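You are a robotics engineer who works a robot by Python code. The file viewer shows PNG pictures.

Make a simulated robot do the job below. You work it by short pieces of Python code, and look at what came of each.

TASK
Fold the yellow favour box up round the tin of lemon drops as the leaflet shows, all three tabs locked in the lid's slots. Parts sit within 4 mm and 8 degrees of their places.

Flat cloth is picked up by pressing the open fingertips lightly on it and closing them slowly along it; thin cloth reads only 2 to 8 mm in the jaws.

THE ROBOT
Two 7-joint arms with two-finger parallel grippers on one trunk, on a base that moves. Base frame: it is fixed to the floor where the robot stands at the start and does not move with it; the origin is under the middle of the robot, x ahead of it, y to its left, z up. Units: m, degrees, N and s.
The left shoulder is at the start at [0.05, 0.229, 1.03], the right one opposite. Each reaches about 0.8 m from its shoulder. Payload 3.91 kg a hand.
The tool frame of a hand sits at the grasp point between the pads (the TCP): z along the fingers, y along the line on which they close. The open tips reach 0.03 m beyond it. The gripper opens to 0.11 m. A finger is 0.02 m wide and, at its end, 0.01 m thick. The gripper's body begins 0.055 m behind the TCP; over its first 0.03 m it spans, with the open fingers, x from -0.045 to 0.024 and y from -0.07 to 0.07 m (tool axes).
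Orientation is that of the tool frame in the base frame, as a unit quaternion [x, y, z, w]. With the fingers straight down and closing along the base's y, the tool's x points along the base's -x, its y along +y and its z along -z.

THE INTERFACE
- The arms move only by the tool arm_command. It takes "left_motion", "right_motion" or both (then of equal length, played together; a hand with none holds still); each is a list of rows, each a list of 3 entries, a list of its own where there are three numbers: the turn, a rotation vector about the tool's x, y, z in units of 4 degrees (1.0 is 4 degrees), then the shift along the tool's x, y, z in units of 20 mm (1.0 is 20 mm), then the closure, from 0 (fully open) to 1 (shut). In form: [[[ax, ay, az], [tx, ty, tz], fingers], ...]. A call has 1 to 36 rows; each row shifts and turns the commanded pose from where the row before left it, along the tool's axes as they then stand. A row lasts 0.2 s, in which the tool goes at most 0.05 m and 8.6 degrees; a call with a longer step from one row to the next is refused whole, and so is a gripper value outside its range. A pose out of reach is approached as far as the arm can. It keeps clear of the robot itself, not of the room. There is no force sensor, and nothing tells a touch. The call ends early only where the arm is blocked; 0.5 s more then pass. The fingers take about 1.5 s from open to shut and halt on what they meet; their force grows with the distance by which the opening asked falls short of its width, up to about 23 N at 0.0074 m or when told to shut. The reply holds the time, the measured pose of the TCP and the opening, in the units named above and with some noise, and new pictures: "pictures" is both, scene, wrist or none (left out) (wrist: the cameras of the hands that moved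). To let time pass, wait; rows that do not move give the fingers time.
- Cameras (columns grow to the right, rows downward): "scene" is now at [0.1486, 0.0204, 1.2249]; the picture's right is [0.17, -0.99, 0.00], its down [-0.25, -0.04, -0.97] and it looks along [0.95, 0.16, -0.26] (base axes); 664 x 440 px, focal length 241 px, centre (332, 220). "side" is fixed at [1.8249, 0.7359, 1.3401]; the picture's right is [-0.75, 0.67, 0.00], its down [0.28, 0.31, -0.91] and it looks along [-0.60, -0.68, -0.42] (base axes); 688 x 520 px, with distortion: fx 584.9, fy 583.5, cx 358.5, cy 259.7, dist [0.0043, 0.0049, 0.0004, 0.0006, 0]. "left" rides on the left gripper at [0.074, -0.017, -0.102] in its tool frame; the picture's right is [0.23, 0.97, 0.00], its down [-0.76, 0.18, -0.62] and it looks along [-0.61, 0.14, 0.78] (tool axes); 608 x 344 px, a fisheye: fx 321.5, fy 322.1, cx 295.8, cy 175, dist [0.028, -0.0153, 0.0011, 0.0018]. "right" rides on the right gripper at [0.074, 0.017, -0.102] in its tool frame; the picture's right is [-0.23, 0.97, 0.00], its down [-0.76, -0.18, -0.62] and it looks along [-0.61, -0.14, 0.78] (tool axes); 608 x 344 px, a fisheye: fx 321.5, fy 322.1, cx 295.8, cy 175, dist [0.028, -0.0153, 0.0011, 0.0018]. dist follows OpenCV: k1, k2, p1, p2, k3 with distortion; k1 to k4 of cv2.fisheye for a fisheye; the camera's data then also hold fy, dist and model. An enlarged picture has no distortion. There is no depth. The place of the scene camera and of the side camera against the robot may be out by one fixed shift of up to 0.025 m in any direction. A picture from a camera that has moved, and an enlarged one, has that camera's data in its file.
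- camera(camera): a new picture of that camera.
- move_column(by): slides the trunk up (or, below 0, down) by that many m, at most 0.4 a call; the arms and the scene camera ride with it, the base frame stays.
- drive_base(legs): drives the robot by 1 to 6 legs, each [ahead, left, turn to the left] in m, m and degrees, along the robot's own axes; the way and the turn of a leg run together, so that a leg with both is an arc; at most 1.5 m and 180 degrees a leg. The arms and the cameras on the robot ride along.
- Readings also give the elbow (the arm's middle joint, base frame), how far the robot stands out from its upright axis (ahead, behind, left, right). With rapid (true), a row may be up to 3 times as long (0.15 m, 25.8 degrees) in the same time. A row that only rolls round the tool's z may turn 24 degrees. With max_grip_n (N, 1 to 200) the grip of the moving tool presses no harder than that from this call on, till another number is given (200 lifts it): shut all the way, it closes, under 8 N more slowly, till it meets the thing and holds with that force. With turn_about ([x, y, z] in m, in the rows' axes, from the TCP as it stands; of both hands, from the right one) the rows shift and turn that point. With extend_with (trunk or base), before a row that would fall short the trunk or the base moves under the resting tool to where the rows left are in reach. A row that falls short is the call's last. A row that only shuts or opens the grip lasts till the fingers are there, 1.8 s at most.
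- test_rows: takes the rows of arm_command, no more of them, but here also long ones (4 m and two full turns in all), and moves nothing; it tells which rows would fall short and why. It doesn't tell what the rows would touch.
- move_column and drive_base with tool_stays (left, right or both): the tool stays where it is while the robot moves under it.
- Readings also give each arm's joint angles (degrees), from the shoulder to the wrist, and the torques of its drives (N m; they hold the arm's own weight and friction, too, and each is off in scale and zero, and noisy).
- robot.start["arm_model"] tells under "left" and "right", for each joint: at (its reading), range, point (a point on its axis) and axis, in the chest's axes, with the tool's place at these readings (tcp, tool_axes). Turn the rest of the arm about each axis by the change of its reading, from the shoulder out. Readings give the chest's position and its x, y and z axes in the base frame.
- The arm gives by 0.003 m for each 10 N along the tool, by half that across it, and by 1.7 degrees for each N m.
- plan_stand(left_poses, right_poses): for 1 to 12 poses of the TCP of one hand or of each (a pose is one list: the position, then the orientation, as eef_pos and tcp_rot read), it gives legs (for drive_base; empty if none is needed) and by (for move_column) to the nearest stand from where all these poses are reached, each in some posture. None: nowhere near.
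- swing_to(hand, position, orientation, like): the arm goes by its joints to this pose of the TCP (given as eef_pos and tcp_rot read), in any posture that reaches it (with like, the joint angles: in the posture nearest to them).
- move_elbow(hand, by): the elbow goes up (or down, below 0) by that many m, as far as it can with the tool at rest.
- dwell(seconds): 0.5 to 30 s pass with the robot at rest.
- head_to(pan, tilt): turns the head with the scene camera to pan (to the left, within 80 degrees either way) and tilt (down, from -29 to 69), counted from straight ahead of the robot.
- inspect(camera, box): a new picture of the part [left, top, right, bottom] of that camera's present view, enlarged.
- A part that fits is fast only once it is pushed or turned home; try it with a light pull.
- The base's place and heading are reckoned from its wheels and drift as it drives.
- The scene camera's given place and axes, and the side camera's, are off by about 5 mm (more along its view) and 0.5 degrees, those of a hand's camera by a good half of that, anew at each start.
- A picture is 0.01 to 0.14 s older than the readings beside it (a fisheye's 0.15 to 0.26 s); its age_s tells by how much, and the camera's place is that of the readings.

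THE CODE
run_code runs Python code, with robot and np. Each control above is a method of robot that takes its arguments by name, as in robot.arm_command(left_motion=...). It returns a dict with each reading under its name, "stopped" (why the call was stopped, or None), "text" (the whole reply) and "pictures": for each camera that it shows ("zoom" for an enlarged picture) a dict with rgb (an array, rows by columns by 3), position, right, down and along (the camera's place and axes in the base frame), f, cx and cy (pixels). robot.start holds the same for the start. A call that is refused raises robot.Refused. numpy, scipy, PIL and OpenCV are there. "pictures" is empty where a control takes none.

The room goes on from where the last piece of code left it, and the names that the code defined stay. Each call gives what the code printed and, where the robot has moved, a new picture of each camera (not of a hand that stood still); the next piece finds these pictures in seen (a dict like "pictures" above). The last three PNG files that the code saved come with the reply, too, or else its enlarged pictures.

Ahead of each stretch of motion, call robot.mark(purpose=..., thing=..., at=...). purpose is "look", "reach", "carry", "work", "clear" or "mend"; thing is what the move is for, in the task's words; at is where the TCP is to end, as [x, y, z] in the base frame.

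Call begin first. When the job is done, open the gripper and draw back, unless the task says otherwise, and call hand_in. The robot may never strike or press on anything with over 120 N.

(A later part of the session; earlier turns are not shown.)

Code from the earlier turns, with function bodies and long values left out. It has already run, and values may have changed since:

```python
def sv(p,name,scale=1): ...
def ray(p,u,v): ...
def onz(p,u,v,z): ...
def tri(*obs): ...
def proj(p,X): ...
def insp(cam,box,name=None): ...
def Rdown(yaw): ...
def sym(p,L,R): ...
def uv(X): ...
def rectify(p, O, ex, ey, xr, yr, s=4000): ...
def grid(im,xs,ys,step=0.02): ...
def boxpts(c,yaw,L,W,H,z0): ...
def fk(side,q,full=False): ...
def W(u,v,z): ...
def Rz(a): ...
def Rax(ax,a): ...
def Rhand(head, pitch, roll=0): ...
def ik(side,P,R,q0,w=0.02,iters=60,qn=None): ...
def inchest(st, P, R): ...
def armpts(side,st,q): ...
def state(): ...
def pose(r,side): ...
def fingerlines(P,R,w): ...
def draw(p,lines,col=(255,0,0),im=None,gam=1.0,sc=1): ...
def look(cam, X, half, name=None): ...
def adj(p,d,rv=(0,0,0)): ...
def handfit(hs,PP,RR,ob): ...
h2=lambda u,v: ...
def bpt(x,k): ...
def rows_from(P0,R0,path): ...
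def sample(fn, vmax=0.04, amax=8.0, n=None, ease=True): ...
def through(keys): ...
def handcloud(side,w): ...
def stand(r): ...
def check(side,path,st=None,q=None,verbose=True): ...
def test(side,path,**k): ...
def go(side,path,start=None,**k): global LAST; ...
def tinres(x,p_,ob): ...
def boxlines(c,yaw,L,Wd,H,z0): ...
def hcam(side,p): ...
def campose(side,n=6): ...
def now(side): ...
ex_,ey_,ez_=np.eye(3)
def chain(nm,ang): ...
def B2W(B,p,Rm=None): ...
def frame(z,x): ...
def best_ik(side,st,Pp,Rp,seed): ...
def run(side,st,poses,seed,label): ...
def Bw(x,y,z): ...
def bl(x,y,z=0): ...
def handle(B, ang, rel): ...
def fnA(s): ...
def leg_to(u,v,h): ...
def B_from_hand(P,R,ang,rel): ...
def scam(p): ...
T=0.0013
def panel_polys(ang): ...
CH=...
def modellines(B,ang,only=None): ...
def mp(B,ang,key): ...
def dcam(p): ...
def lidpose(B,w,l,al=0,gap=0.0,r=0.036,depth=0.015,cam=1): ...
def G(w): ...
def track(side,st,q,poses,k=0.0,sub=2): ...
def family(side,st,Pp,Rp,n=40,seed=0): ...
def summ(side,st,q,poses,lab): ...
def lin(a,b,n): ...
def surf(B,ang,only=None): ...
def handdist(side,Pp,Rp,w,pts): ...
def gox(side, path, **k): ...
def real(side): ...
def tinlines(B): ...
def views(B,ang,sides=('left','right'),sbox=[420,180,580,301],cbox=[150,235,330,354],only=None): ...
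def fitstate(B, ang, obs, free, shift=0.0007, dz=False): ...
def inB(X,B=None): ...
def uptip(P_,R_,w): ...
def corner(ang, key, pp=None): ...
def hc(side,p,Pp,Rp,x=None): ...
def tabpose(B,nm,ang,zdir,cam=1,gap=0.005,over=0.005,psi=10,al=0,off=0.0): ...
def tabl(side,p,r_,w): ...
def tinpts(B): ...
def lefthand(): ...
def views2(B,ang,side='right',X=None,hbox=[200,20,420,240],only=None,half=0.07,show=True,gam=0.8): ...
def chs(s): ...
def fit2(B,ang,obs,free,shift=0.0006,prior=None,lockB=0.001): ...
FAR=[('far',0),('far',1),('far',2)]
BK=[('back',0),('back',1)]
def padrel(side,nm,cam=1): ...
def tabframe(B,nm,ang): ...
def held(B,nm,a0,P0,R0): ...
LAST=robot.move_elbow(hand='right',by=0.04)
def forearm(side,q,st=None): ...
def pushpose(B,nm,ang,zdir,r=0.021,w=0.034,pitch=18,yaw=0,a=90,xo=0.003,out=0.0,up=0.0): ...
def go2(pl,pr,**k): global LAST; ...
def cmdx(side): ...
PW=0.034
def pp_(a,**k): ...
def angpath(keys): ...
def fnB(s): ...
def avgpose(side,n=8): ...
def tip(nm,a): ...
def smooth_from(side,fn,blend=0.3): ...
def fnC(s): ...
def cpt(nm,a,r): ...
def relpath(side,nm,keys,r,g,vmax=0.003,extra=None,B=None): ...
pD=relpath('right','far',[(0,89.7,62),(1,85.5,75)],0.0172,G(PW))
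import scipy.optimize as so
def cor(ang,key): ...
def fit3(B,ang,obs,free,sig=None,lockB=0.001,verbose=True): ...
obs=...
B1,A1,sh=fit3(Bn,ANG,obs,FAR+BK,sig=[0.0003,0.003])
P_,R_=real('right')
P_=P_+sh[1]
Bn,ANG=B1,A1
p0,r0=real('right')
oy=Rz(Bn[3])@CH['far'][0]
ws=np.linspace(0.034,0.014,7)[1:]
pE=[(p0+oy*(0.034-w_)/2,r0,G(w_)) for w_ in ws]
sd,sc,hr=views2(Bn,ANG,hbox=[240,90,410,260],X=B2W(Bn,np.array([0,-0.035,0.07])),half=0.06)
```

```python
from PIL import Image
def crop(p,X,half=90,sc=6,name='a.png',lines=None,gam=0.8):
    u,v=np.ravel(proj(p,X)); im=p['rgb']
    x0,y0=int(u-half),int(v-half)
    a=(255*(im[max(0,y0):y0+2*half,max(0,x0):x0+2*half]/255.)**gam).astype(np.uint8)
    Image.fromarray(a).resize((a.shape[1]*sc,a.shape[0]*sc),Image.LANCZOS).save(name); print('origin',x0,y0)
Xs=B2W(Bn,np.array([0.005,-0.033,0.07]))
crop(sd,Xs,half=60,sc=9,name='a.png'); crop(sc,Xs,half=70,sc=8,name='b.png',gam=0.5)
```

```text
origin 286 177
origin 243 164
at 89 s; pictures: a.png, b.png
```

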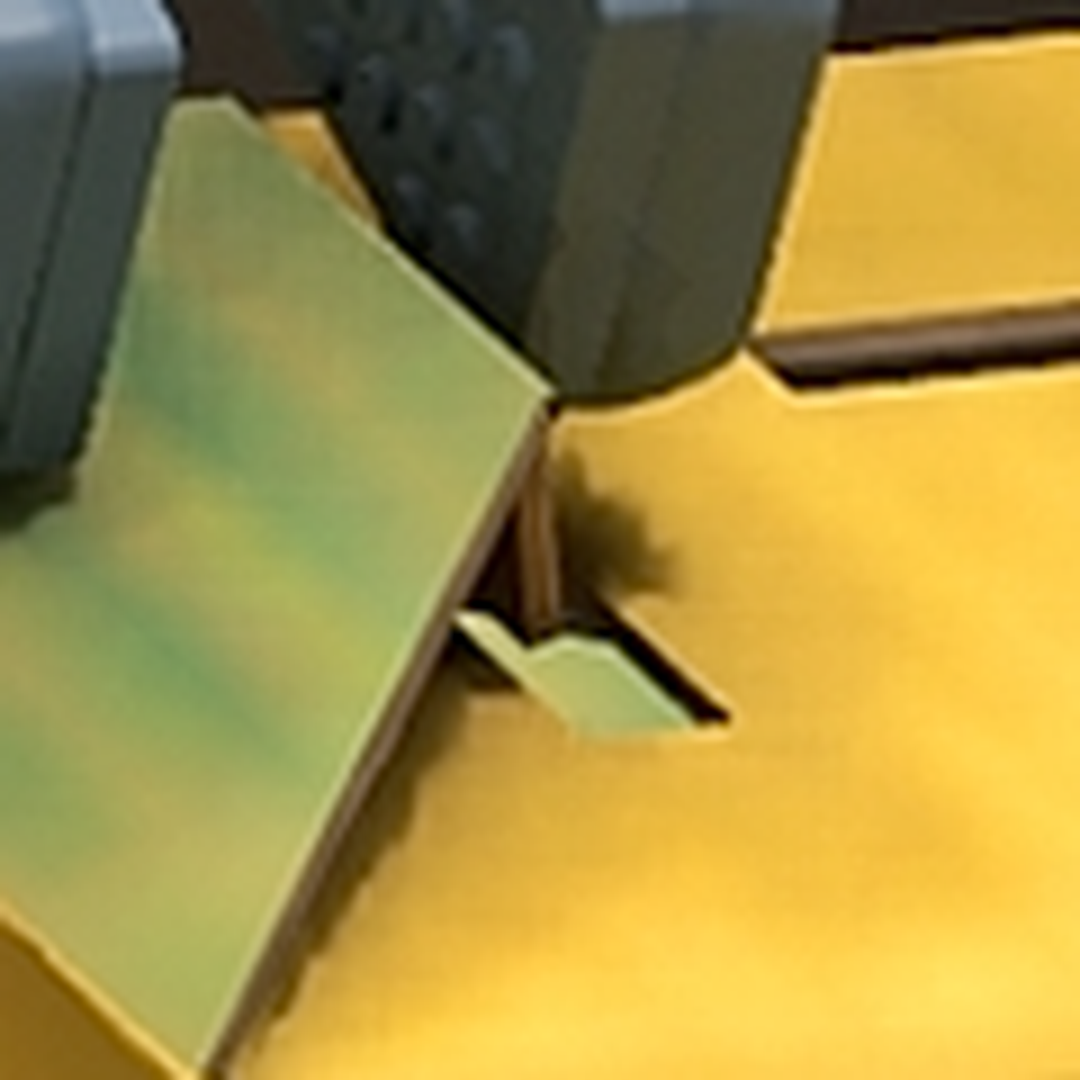

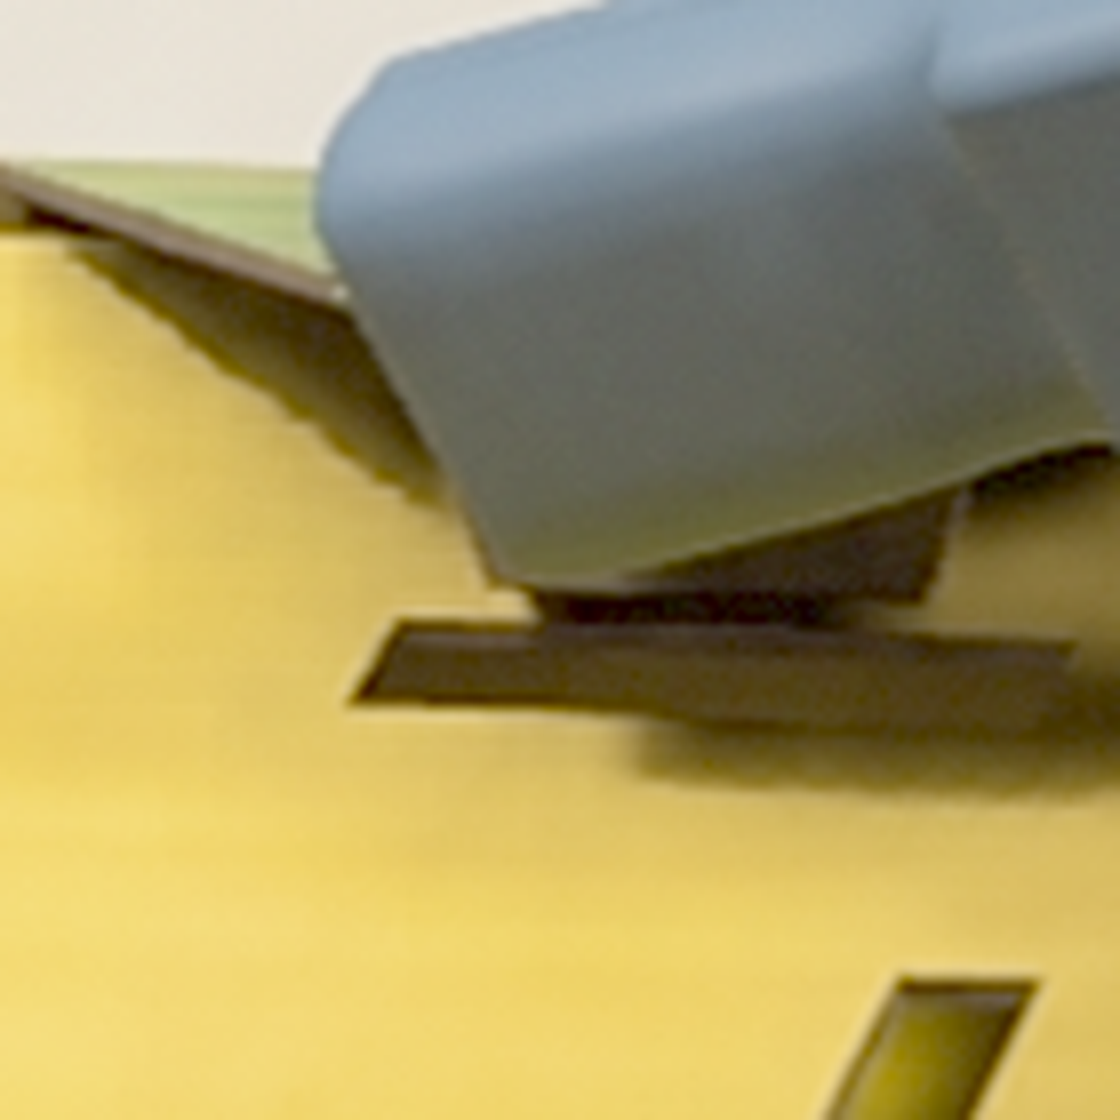

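```python
obs=[(sd,{('far0',1,'m'):(620,599),('far0',2,'m'):(412,398),('far1',1,'m'):(693,443),('far2',1,'m'):(692.7,492.9),('back1',3,'o'):(640,614),('back1',0,'o'):(1324,536),('back1',1,'o'):(1070,335),('front0',1):(262,599),('base',0):(1289,903),('base',1):(603,990),('sf',0):(734,513),('sn',3):(1093,476)}),
(sc,{('far2',1,'o'):(609,473.5),('far2',2,'o'):(716.5,478),('sf',0):(573,504),('sf',3):(585,483),('sf',2):(755,490),('back1',3,'o'):(458,386),('far0',1,'m'):(471,369)})]
B1,A1,sh=fit3(Bn,ANG,obs,FAR+BK,sig=[0.0003,0.001])
print(np.array(chain('far',A1['far'])[0])*1000)
P_,R_=real('right')
print(inB(P_+R_@np.array([-0.01,0.0072,0.03]),B1), inB(P_+R_@np.array([-0.01,-0.0072,0.03]),B1))
```

```text
B [ 0.9542  0.0944  0.8492 62.9528] {'back': [90.6, 89.4], 'front': [0.0, 0.0, 0.0], 'near': [0.5, 0.0, 0.0], 'far': [89.0, 63.9, 100.1]} maxres 1.4 shift(box) [[0.0, -0.0, -0.1], [-0.0, 0.0, -0.0]]
[[ -0.     -60.7     -0.6   ]
 [  0.     -61.8639  67.29  ]
 [  0.     -37.8325  79.5983]
 [  0.     -34.373   68.3168]]
[[  1.5 -51.1  73.2]] [[  1.4 -36.7  73.3]]
at 89 s; pictures: none, as the robot has not moved
```

```python
Bn,ANG=B1,A1
def relrows(side,nm,ds,g,B=None):
    B=Bn if B is None else B
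    p0,r0=real(side); o=Rz(B[3])@CH[nm][0]
    return [(p0+o*a/1000+ez_*b/1000,r0,g) for a,b in ds]
pF=relrows('right','far',[(-1.2,-0.2),(-2.0,-0.8),(-2.4,-1.9),(-2.6,-3.2)],G(0.014))
gox('right',pF)
ANG['far']=[90,77,85]
sd,sc,hr=views2(Bn,ANG,hbox=[240,90,410,260],X=B2W(Bn,np.array([0,-0.035,0.07])),half=0.06,show=False)
crop(sd,Xs,half=80,sc=7,name='a.png'); crop(sc,Xs,half=90,sc=6,name='b.png',gam=0.5)
```

```text
right rows 4 stopped None t 90.0 P [0.9808 0.0551 0.9399] err mm [1.  0.7 0.7] deg [0. 0. 0.] w 0.0144 q [95.2, 47.9, -102.0, 100.2, -32.5, 18.2, -59.0]
origin 266 157
origin 220 144
at 90 s; pictures: scene, right, side, c.png, a.png, b.png
```

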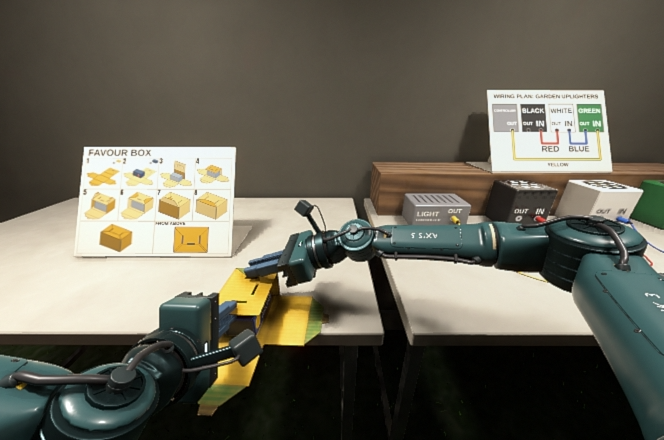

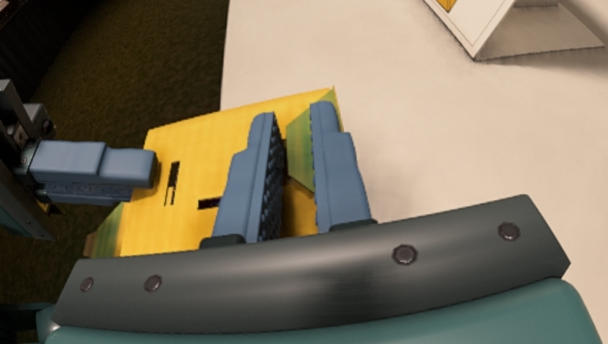

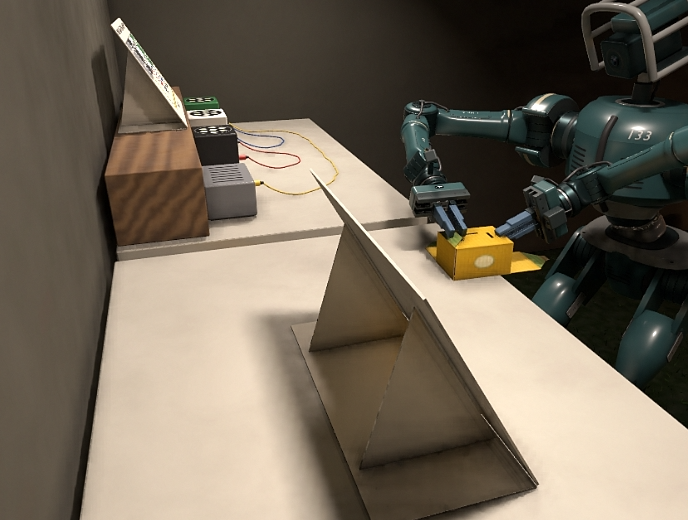

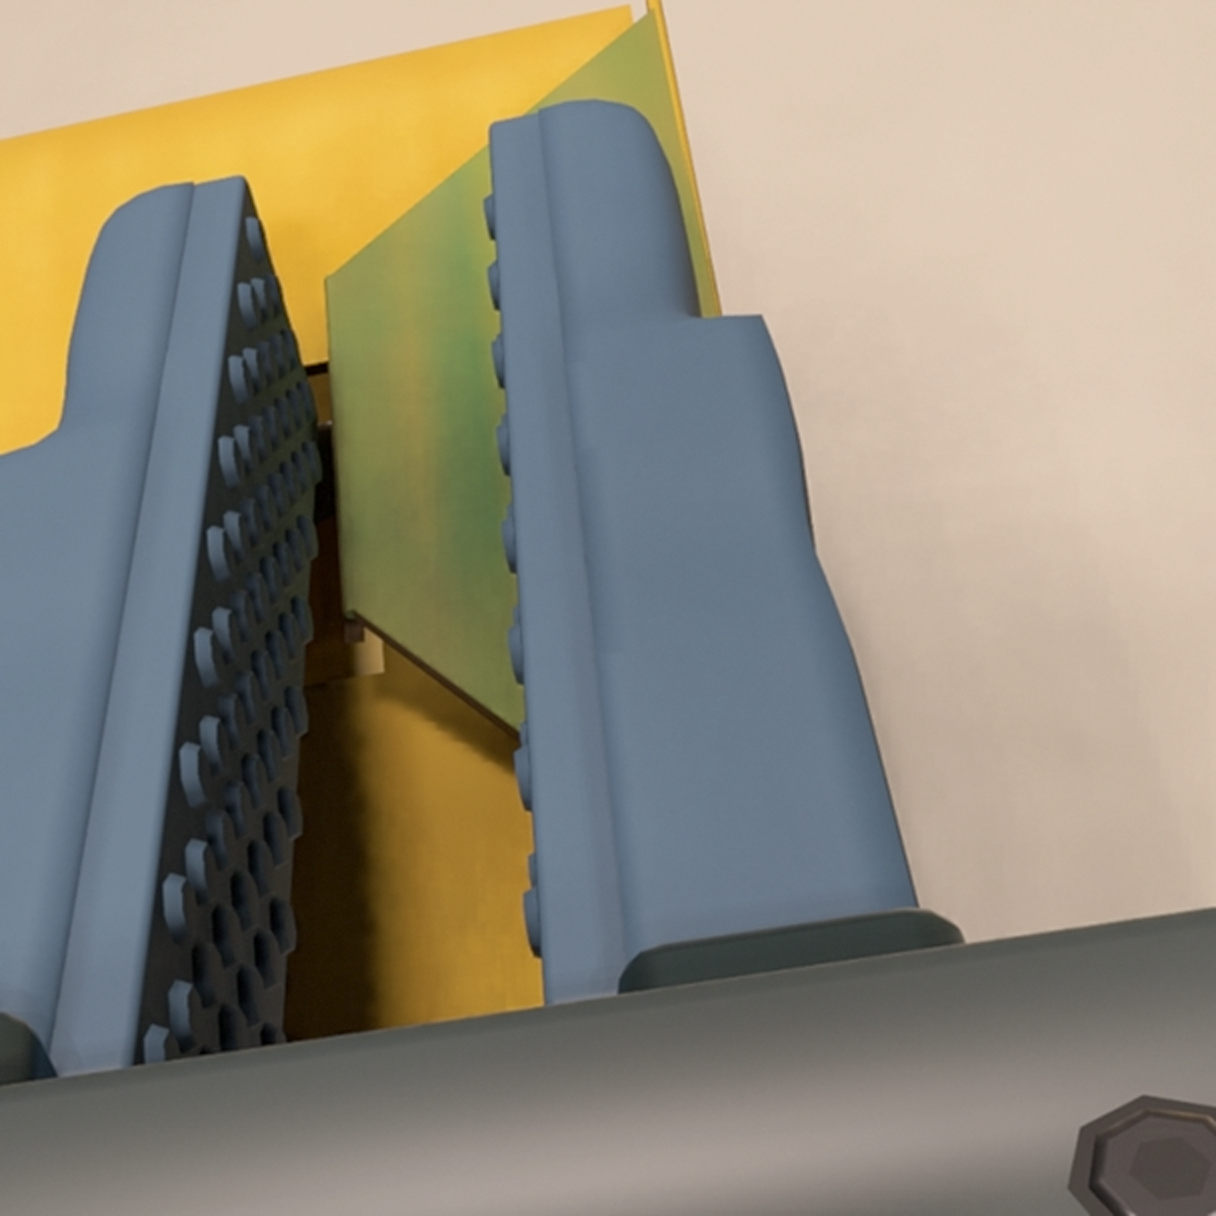

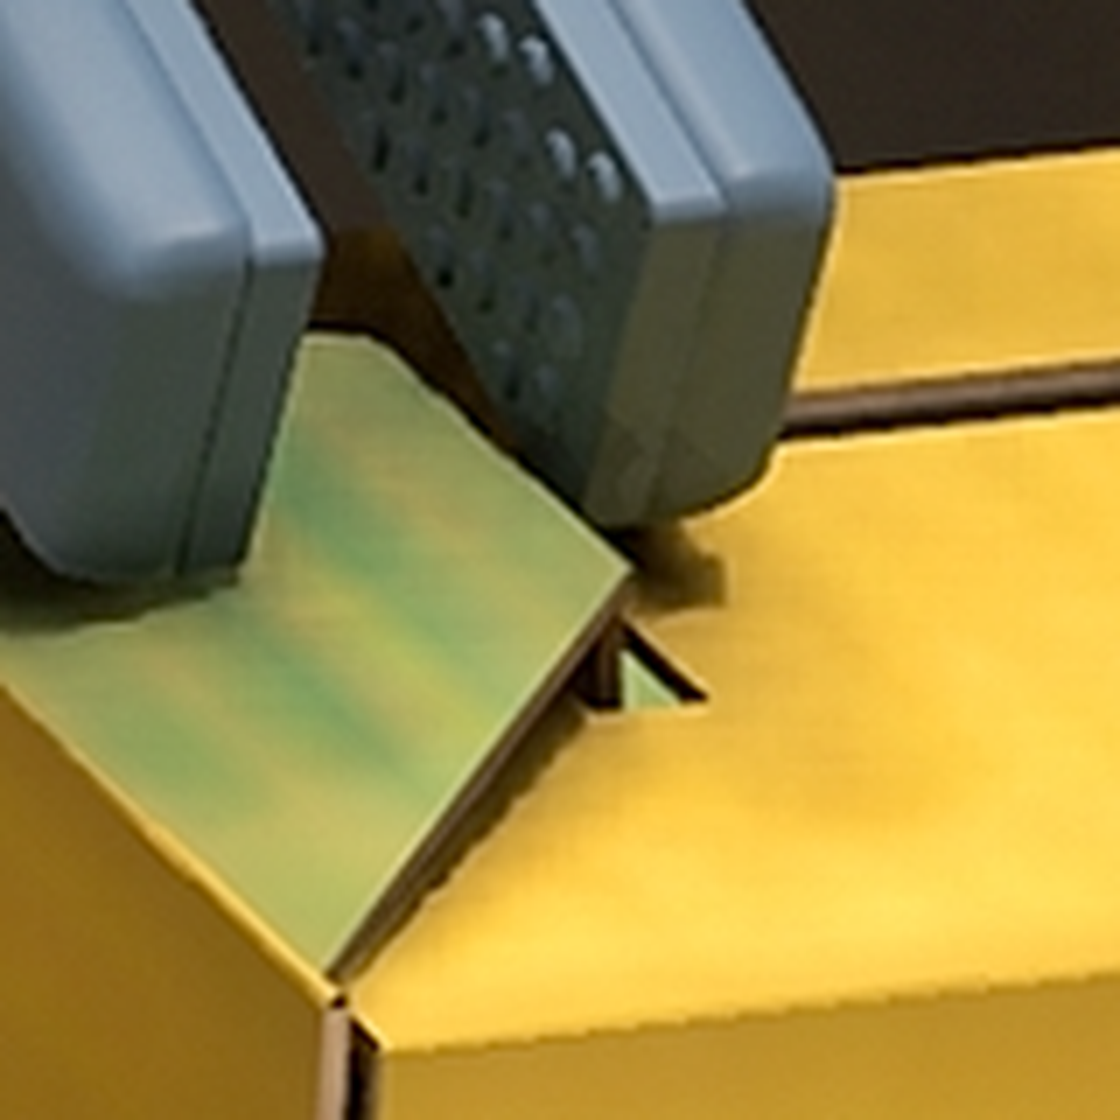

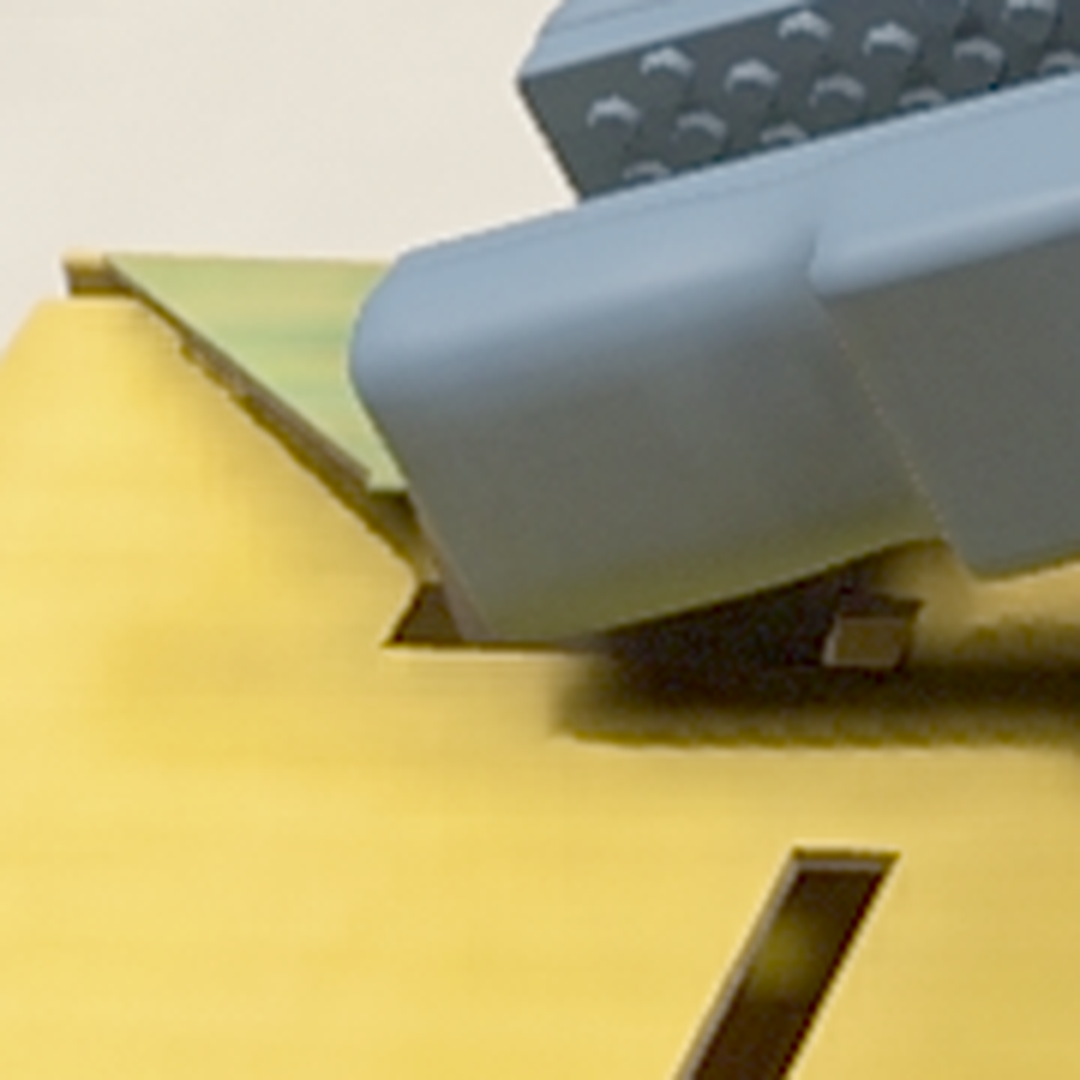

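```python
pG=relrows('right','far',[(-0.8,-1.3),(-1.4,-2.8),(-1.8,-4.2),(-1.8,-4.2)],G(0.014))
gox('right',pG)
ANG['far']=[90,90,85]
sd,sc,hr=views2(Bn,ANG,hbox=[240,90,410,260],X=B2W(Bn,np.array([0,-0.035,0.07])),half=0.06,show=False)
crop(sd,Xs,half=110,sc=5,name='b.png')
```

```text
right rows 4 stopped None t 91.1 P [0.9792 0.0569 0.9377] err mm [0. 1. 2.] deg [ 0.3 -0.3 -0.1] w 0.0139 q [94.8, 48.1, -102.0, 100.6, -32.6, 17.6, -59.2]
origin 236 127
at 91 s; pictures: scene, side, a.png, c.png, b.png
```

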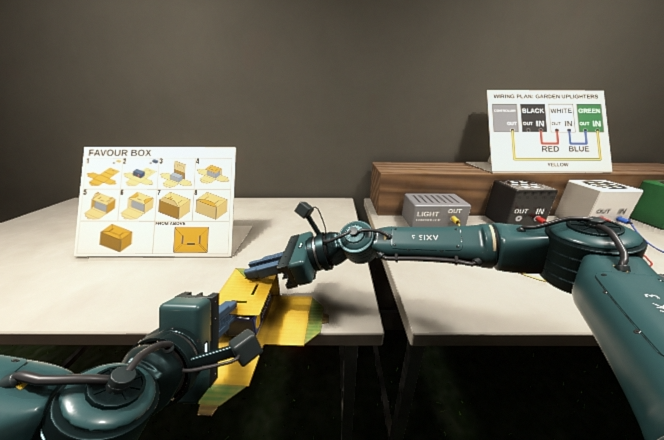

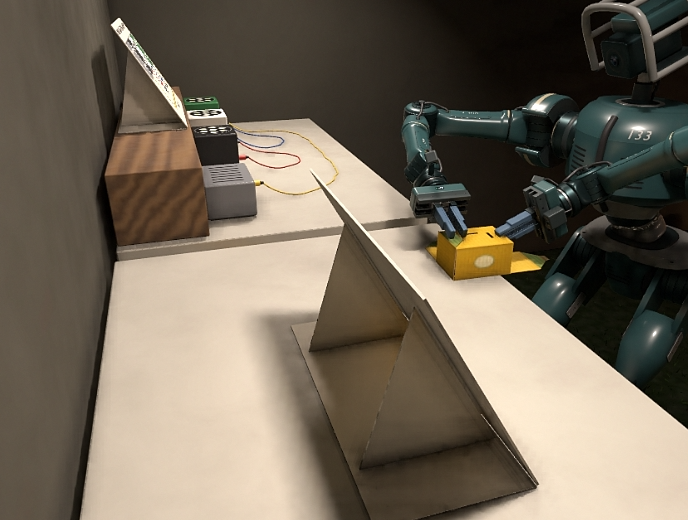

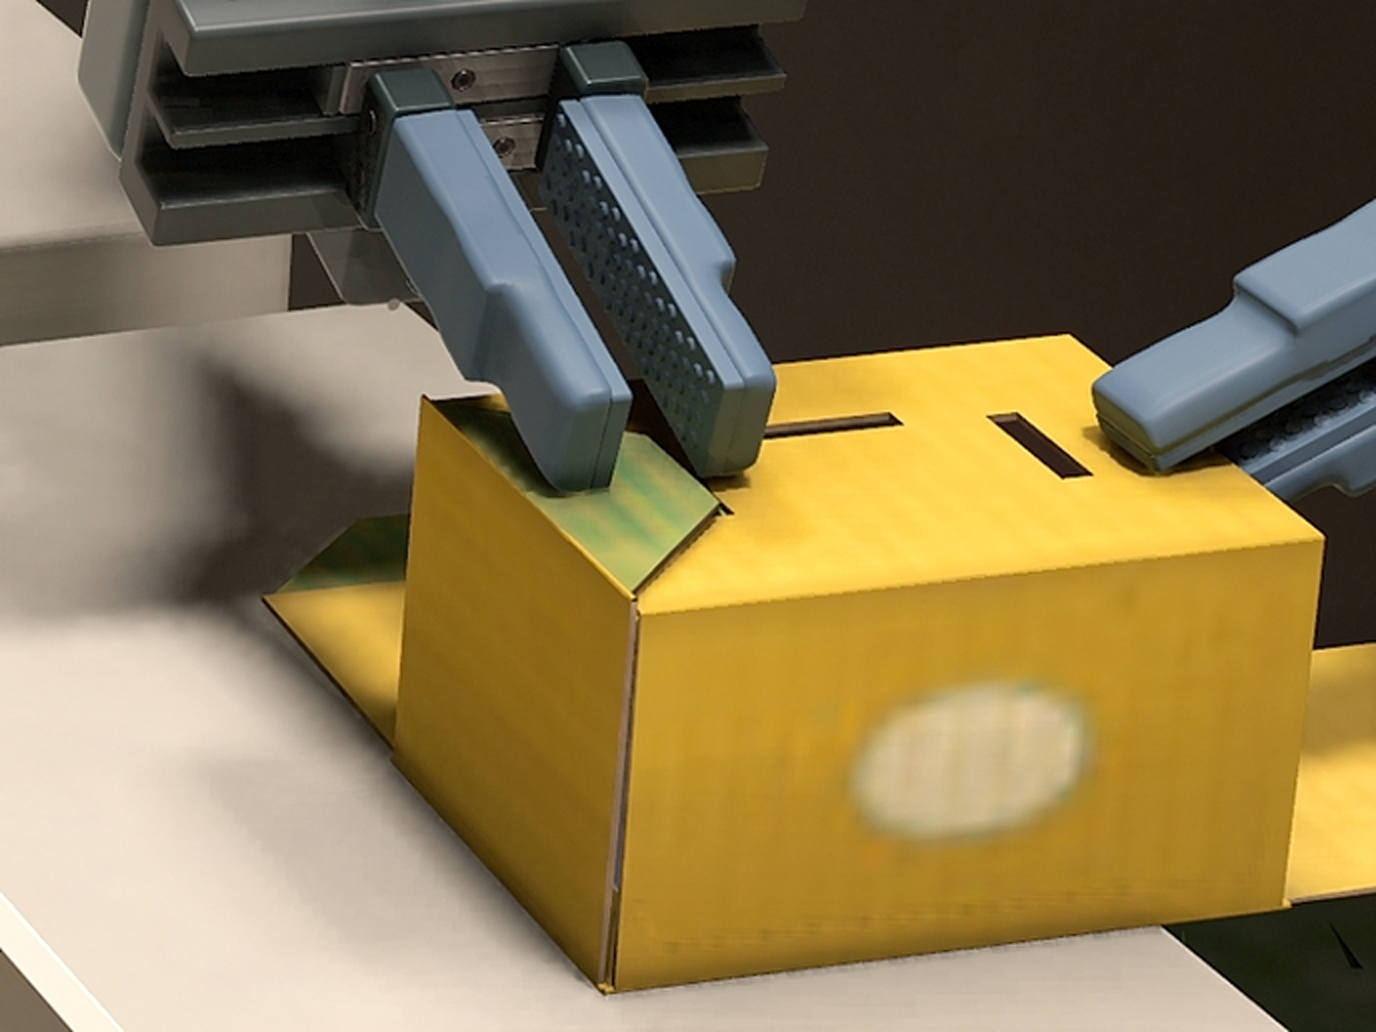

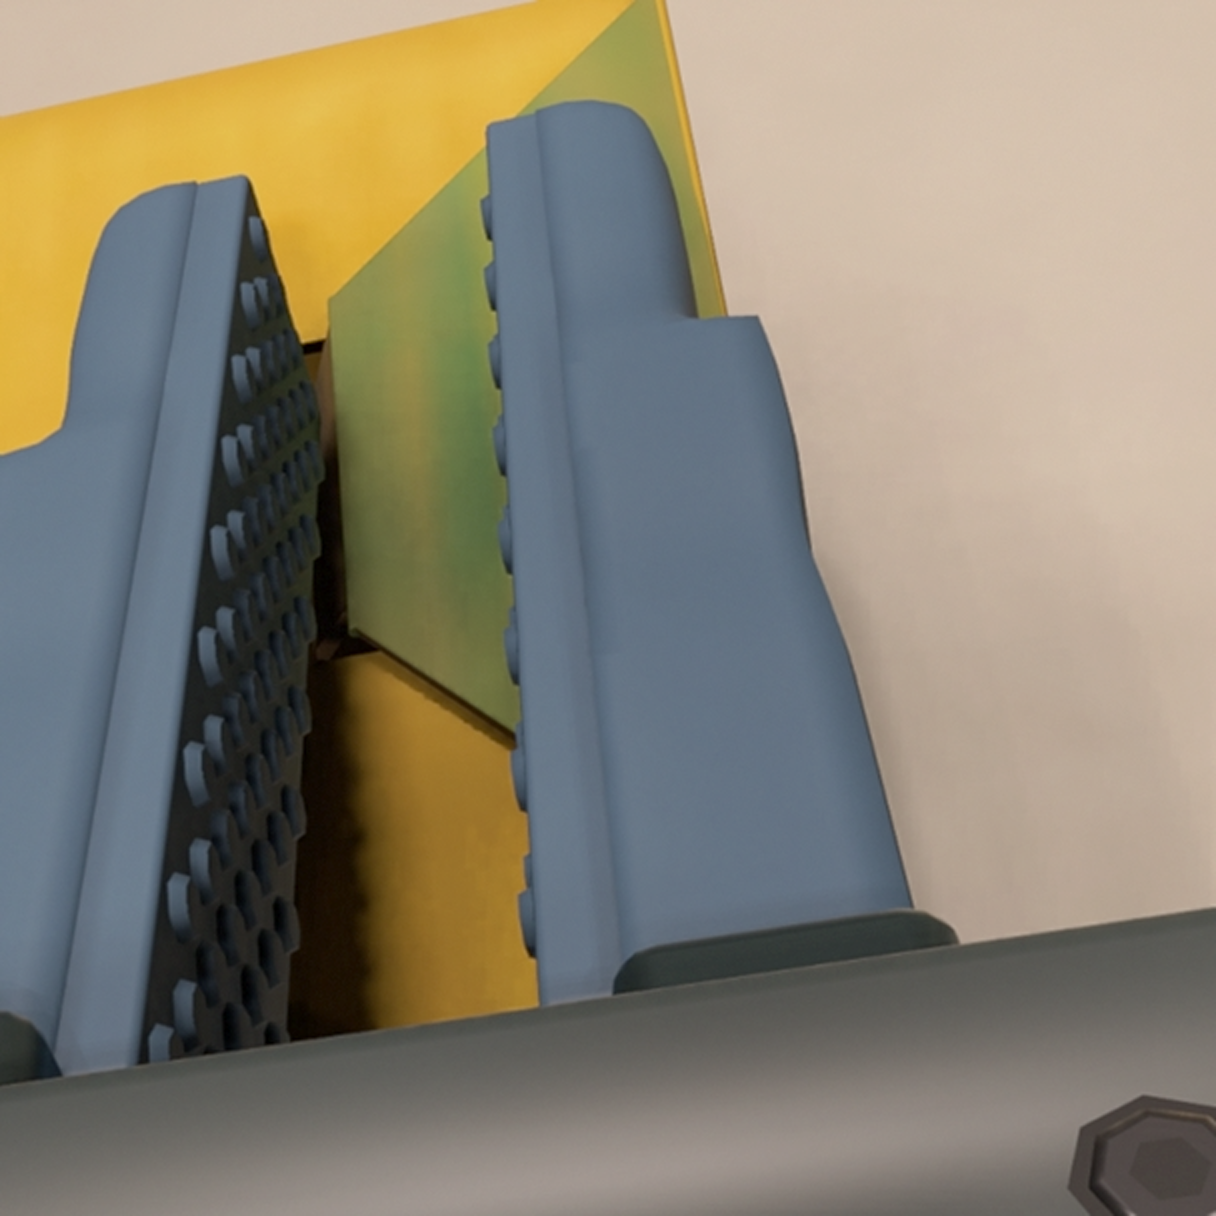

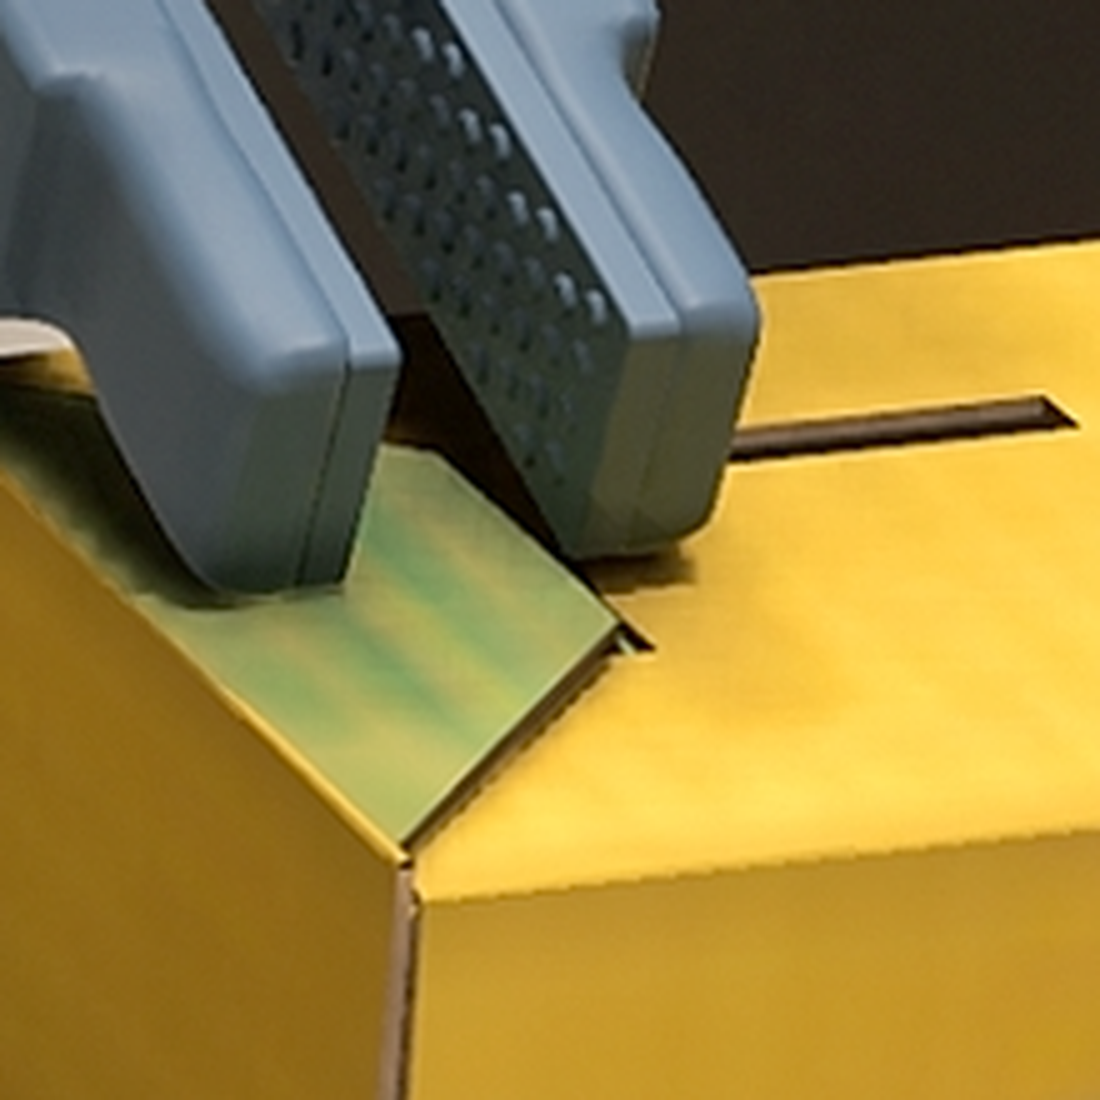

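```python
obs=[(sd,{('far0',1,'m'):(633,599),('far0',2,'m'):(424,397),('far1',1,'o'):(718.8,502),('far1',2,'o'):(646,434),('back1',3,'o'):(640,614),('back1',0,'o'):(1324,536),('back1',1,'o'):(1070,335),('front0',1):(262,599),('base',0):(1289,903),('base',1):(603,990),('sf',0):(734,513),('sn',3):(1093,476)}),
(hr,{('far1',1,'o'):(329,298),('far1',2,'o'):(351,629)})]
B1,A1,sh=fit3(Bn,ANG,obs[:1],FAR[:2]+BK,sig=[0.0003])
print(np.array(chain('far',A1['far'])[0])*1000)
print(LAST['right_joint torques'] if 'right_joint torques' in LAST else [k for k in LAST])
```

```text
B [ 0.9543  0.0945  0.8492 62.9886] {'back': [90.6, 89.2], 'front': [0.0, 0.0, 0.0], 'near': [0.5, 0.0, 0.0], 'far': [90.9, 86.5, 85.0]} maxres 1.2 shift(box) [[-0.0, 0.0, -0.1]]
[[ -0.     -60.7     -0.6   ]
 [  0.     -59.5951  67.291 ]
 [  0.     -32.6217  68.4882]
 [  0.     -31.0731  56.7903]]
[8.19, 0.28, 6.83, -0.06, 0.01, 0.0, -0.08]
at 91 s; pictures: none, as the robot has not moved
```

```python
pH=relrows('right','far',[(-0.3,-1.0),(-0.3,-1.6),(-0.3,-1.6)],G(0.014))
gox('right',pH)
sd=look('side',B2W(Bn,np.array([0,-0.035,0.07])),0.06) if False else None
sd,sc,hr=views2(Bn,ANG,hbox=[240,90,410,260],X=B2W(Bn,np.array([0,-0.035,0.07])),half=0.06,show=False)
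crop(sd,Xs,half=110,sc=5,name='d.png')
pI=relrows('right','far',[(-0.2,2),(-0.5,5)],G(0.014))
robot.mark(purpose='clear',thing='far side flap of the favour box',at=list(pI[-1][0]))
gox('right',pI)
sd,sc,hr=views2(Bn,ANG,hbox=[240,90,410,260],X=B2W(Bn,np.array([0,-0.035,0.07])),half=0.06,show=False)
Image.open('d.png').save('e.png')
crop(sd,Xs,half=110,sc=5,name='b.png')
```

```text
right rows 3 stopped None t 91.8 P [0.9789 0.0569 0.9375] err mm [-0.  -0.1  1.4] deg [ 0.  -0.2 -0.1] w 0.014 q [94.4, 48.2, -101.7, 100.8, -32.7, 17.4, -59.5]
origin 236 127
right rows 2 stopped None t 92.6 P [0.9782 0.0574 0.9387] err mm [-0.3  0.3 -3.8] deg [-0.2  0.5  0.3] w 0.0139 q [95.4, 48.0, -102.4, 100.9, -32.8, 17.6, -58.5]
origin 236 127
at 93 s; pictures: scene, side, c.png, e.png, b.png
```

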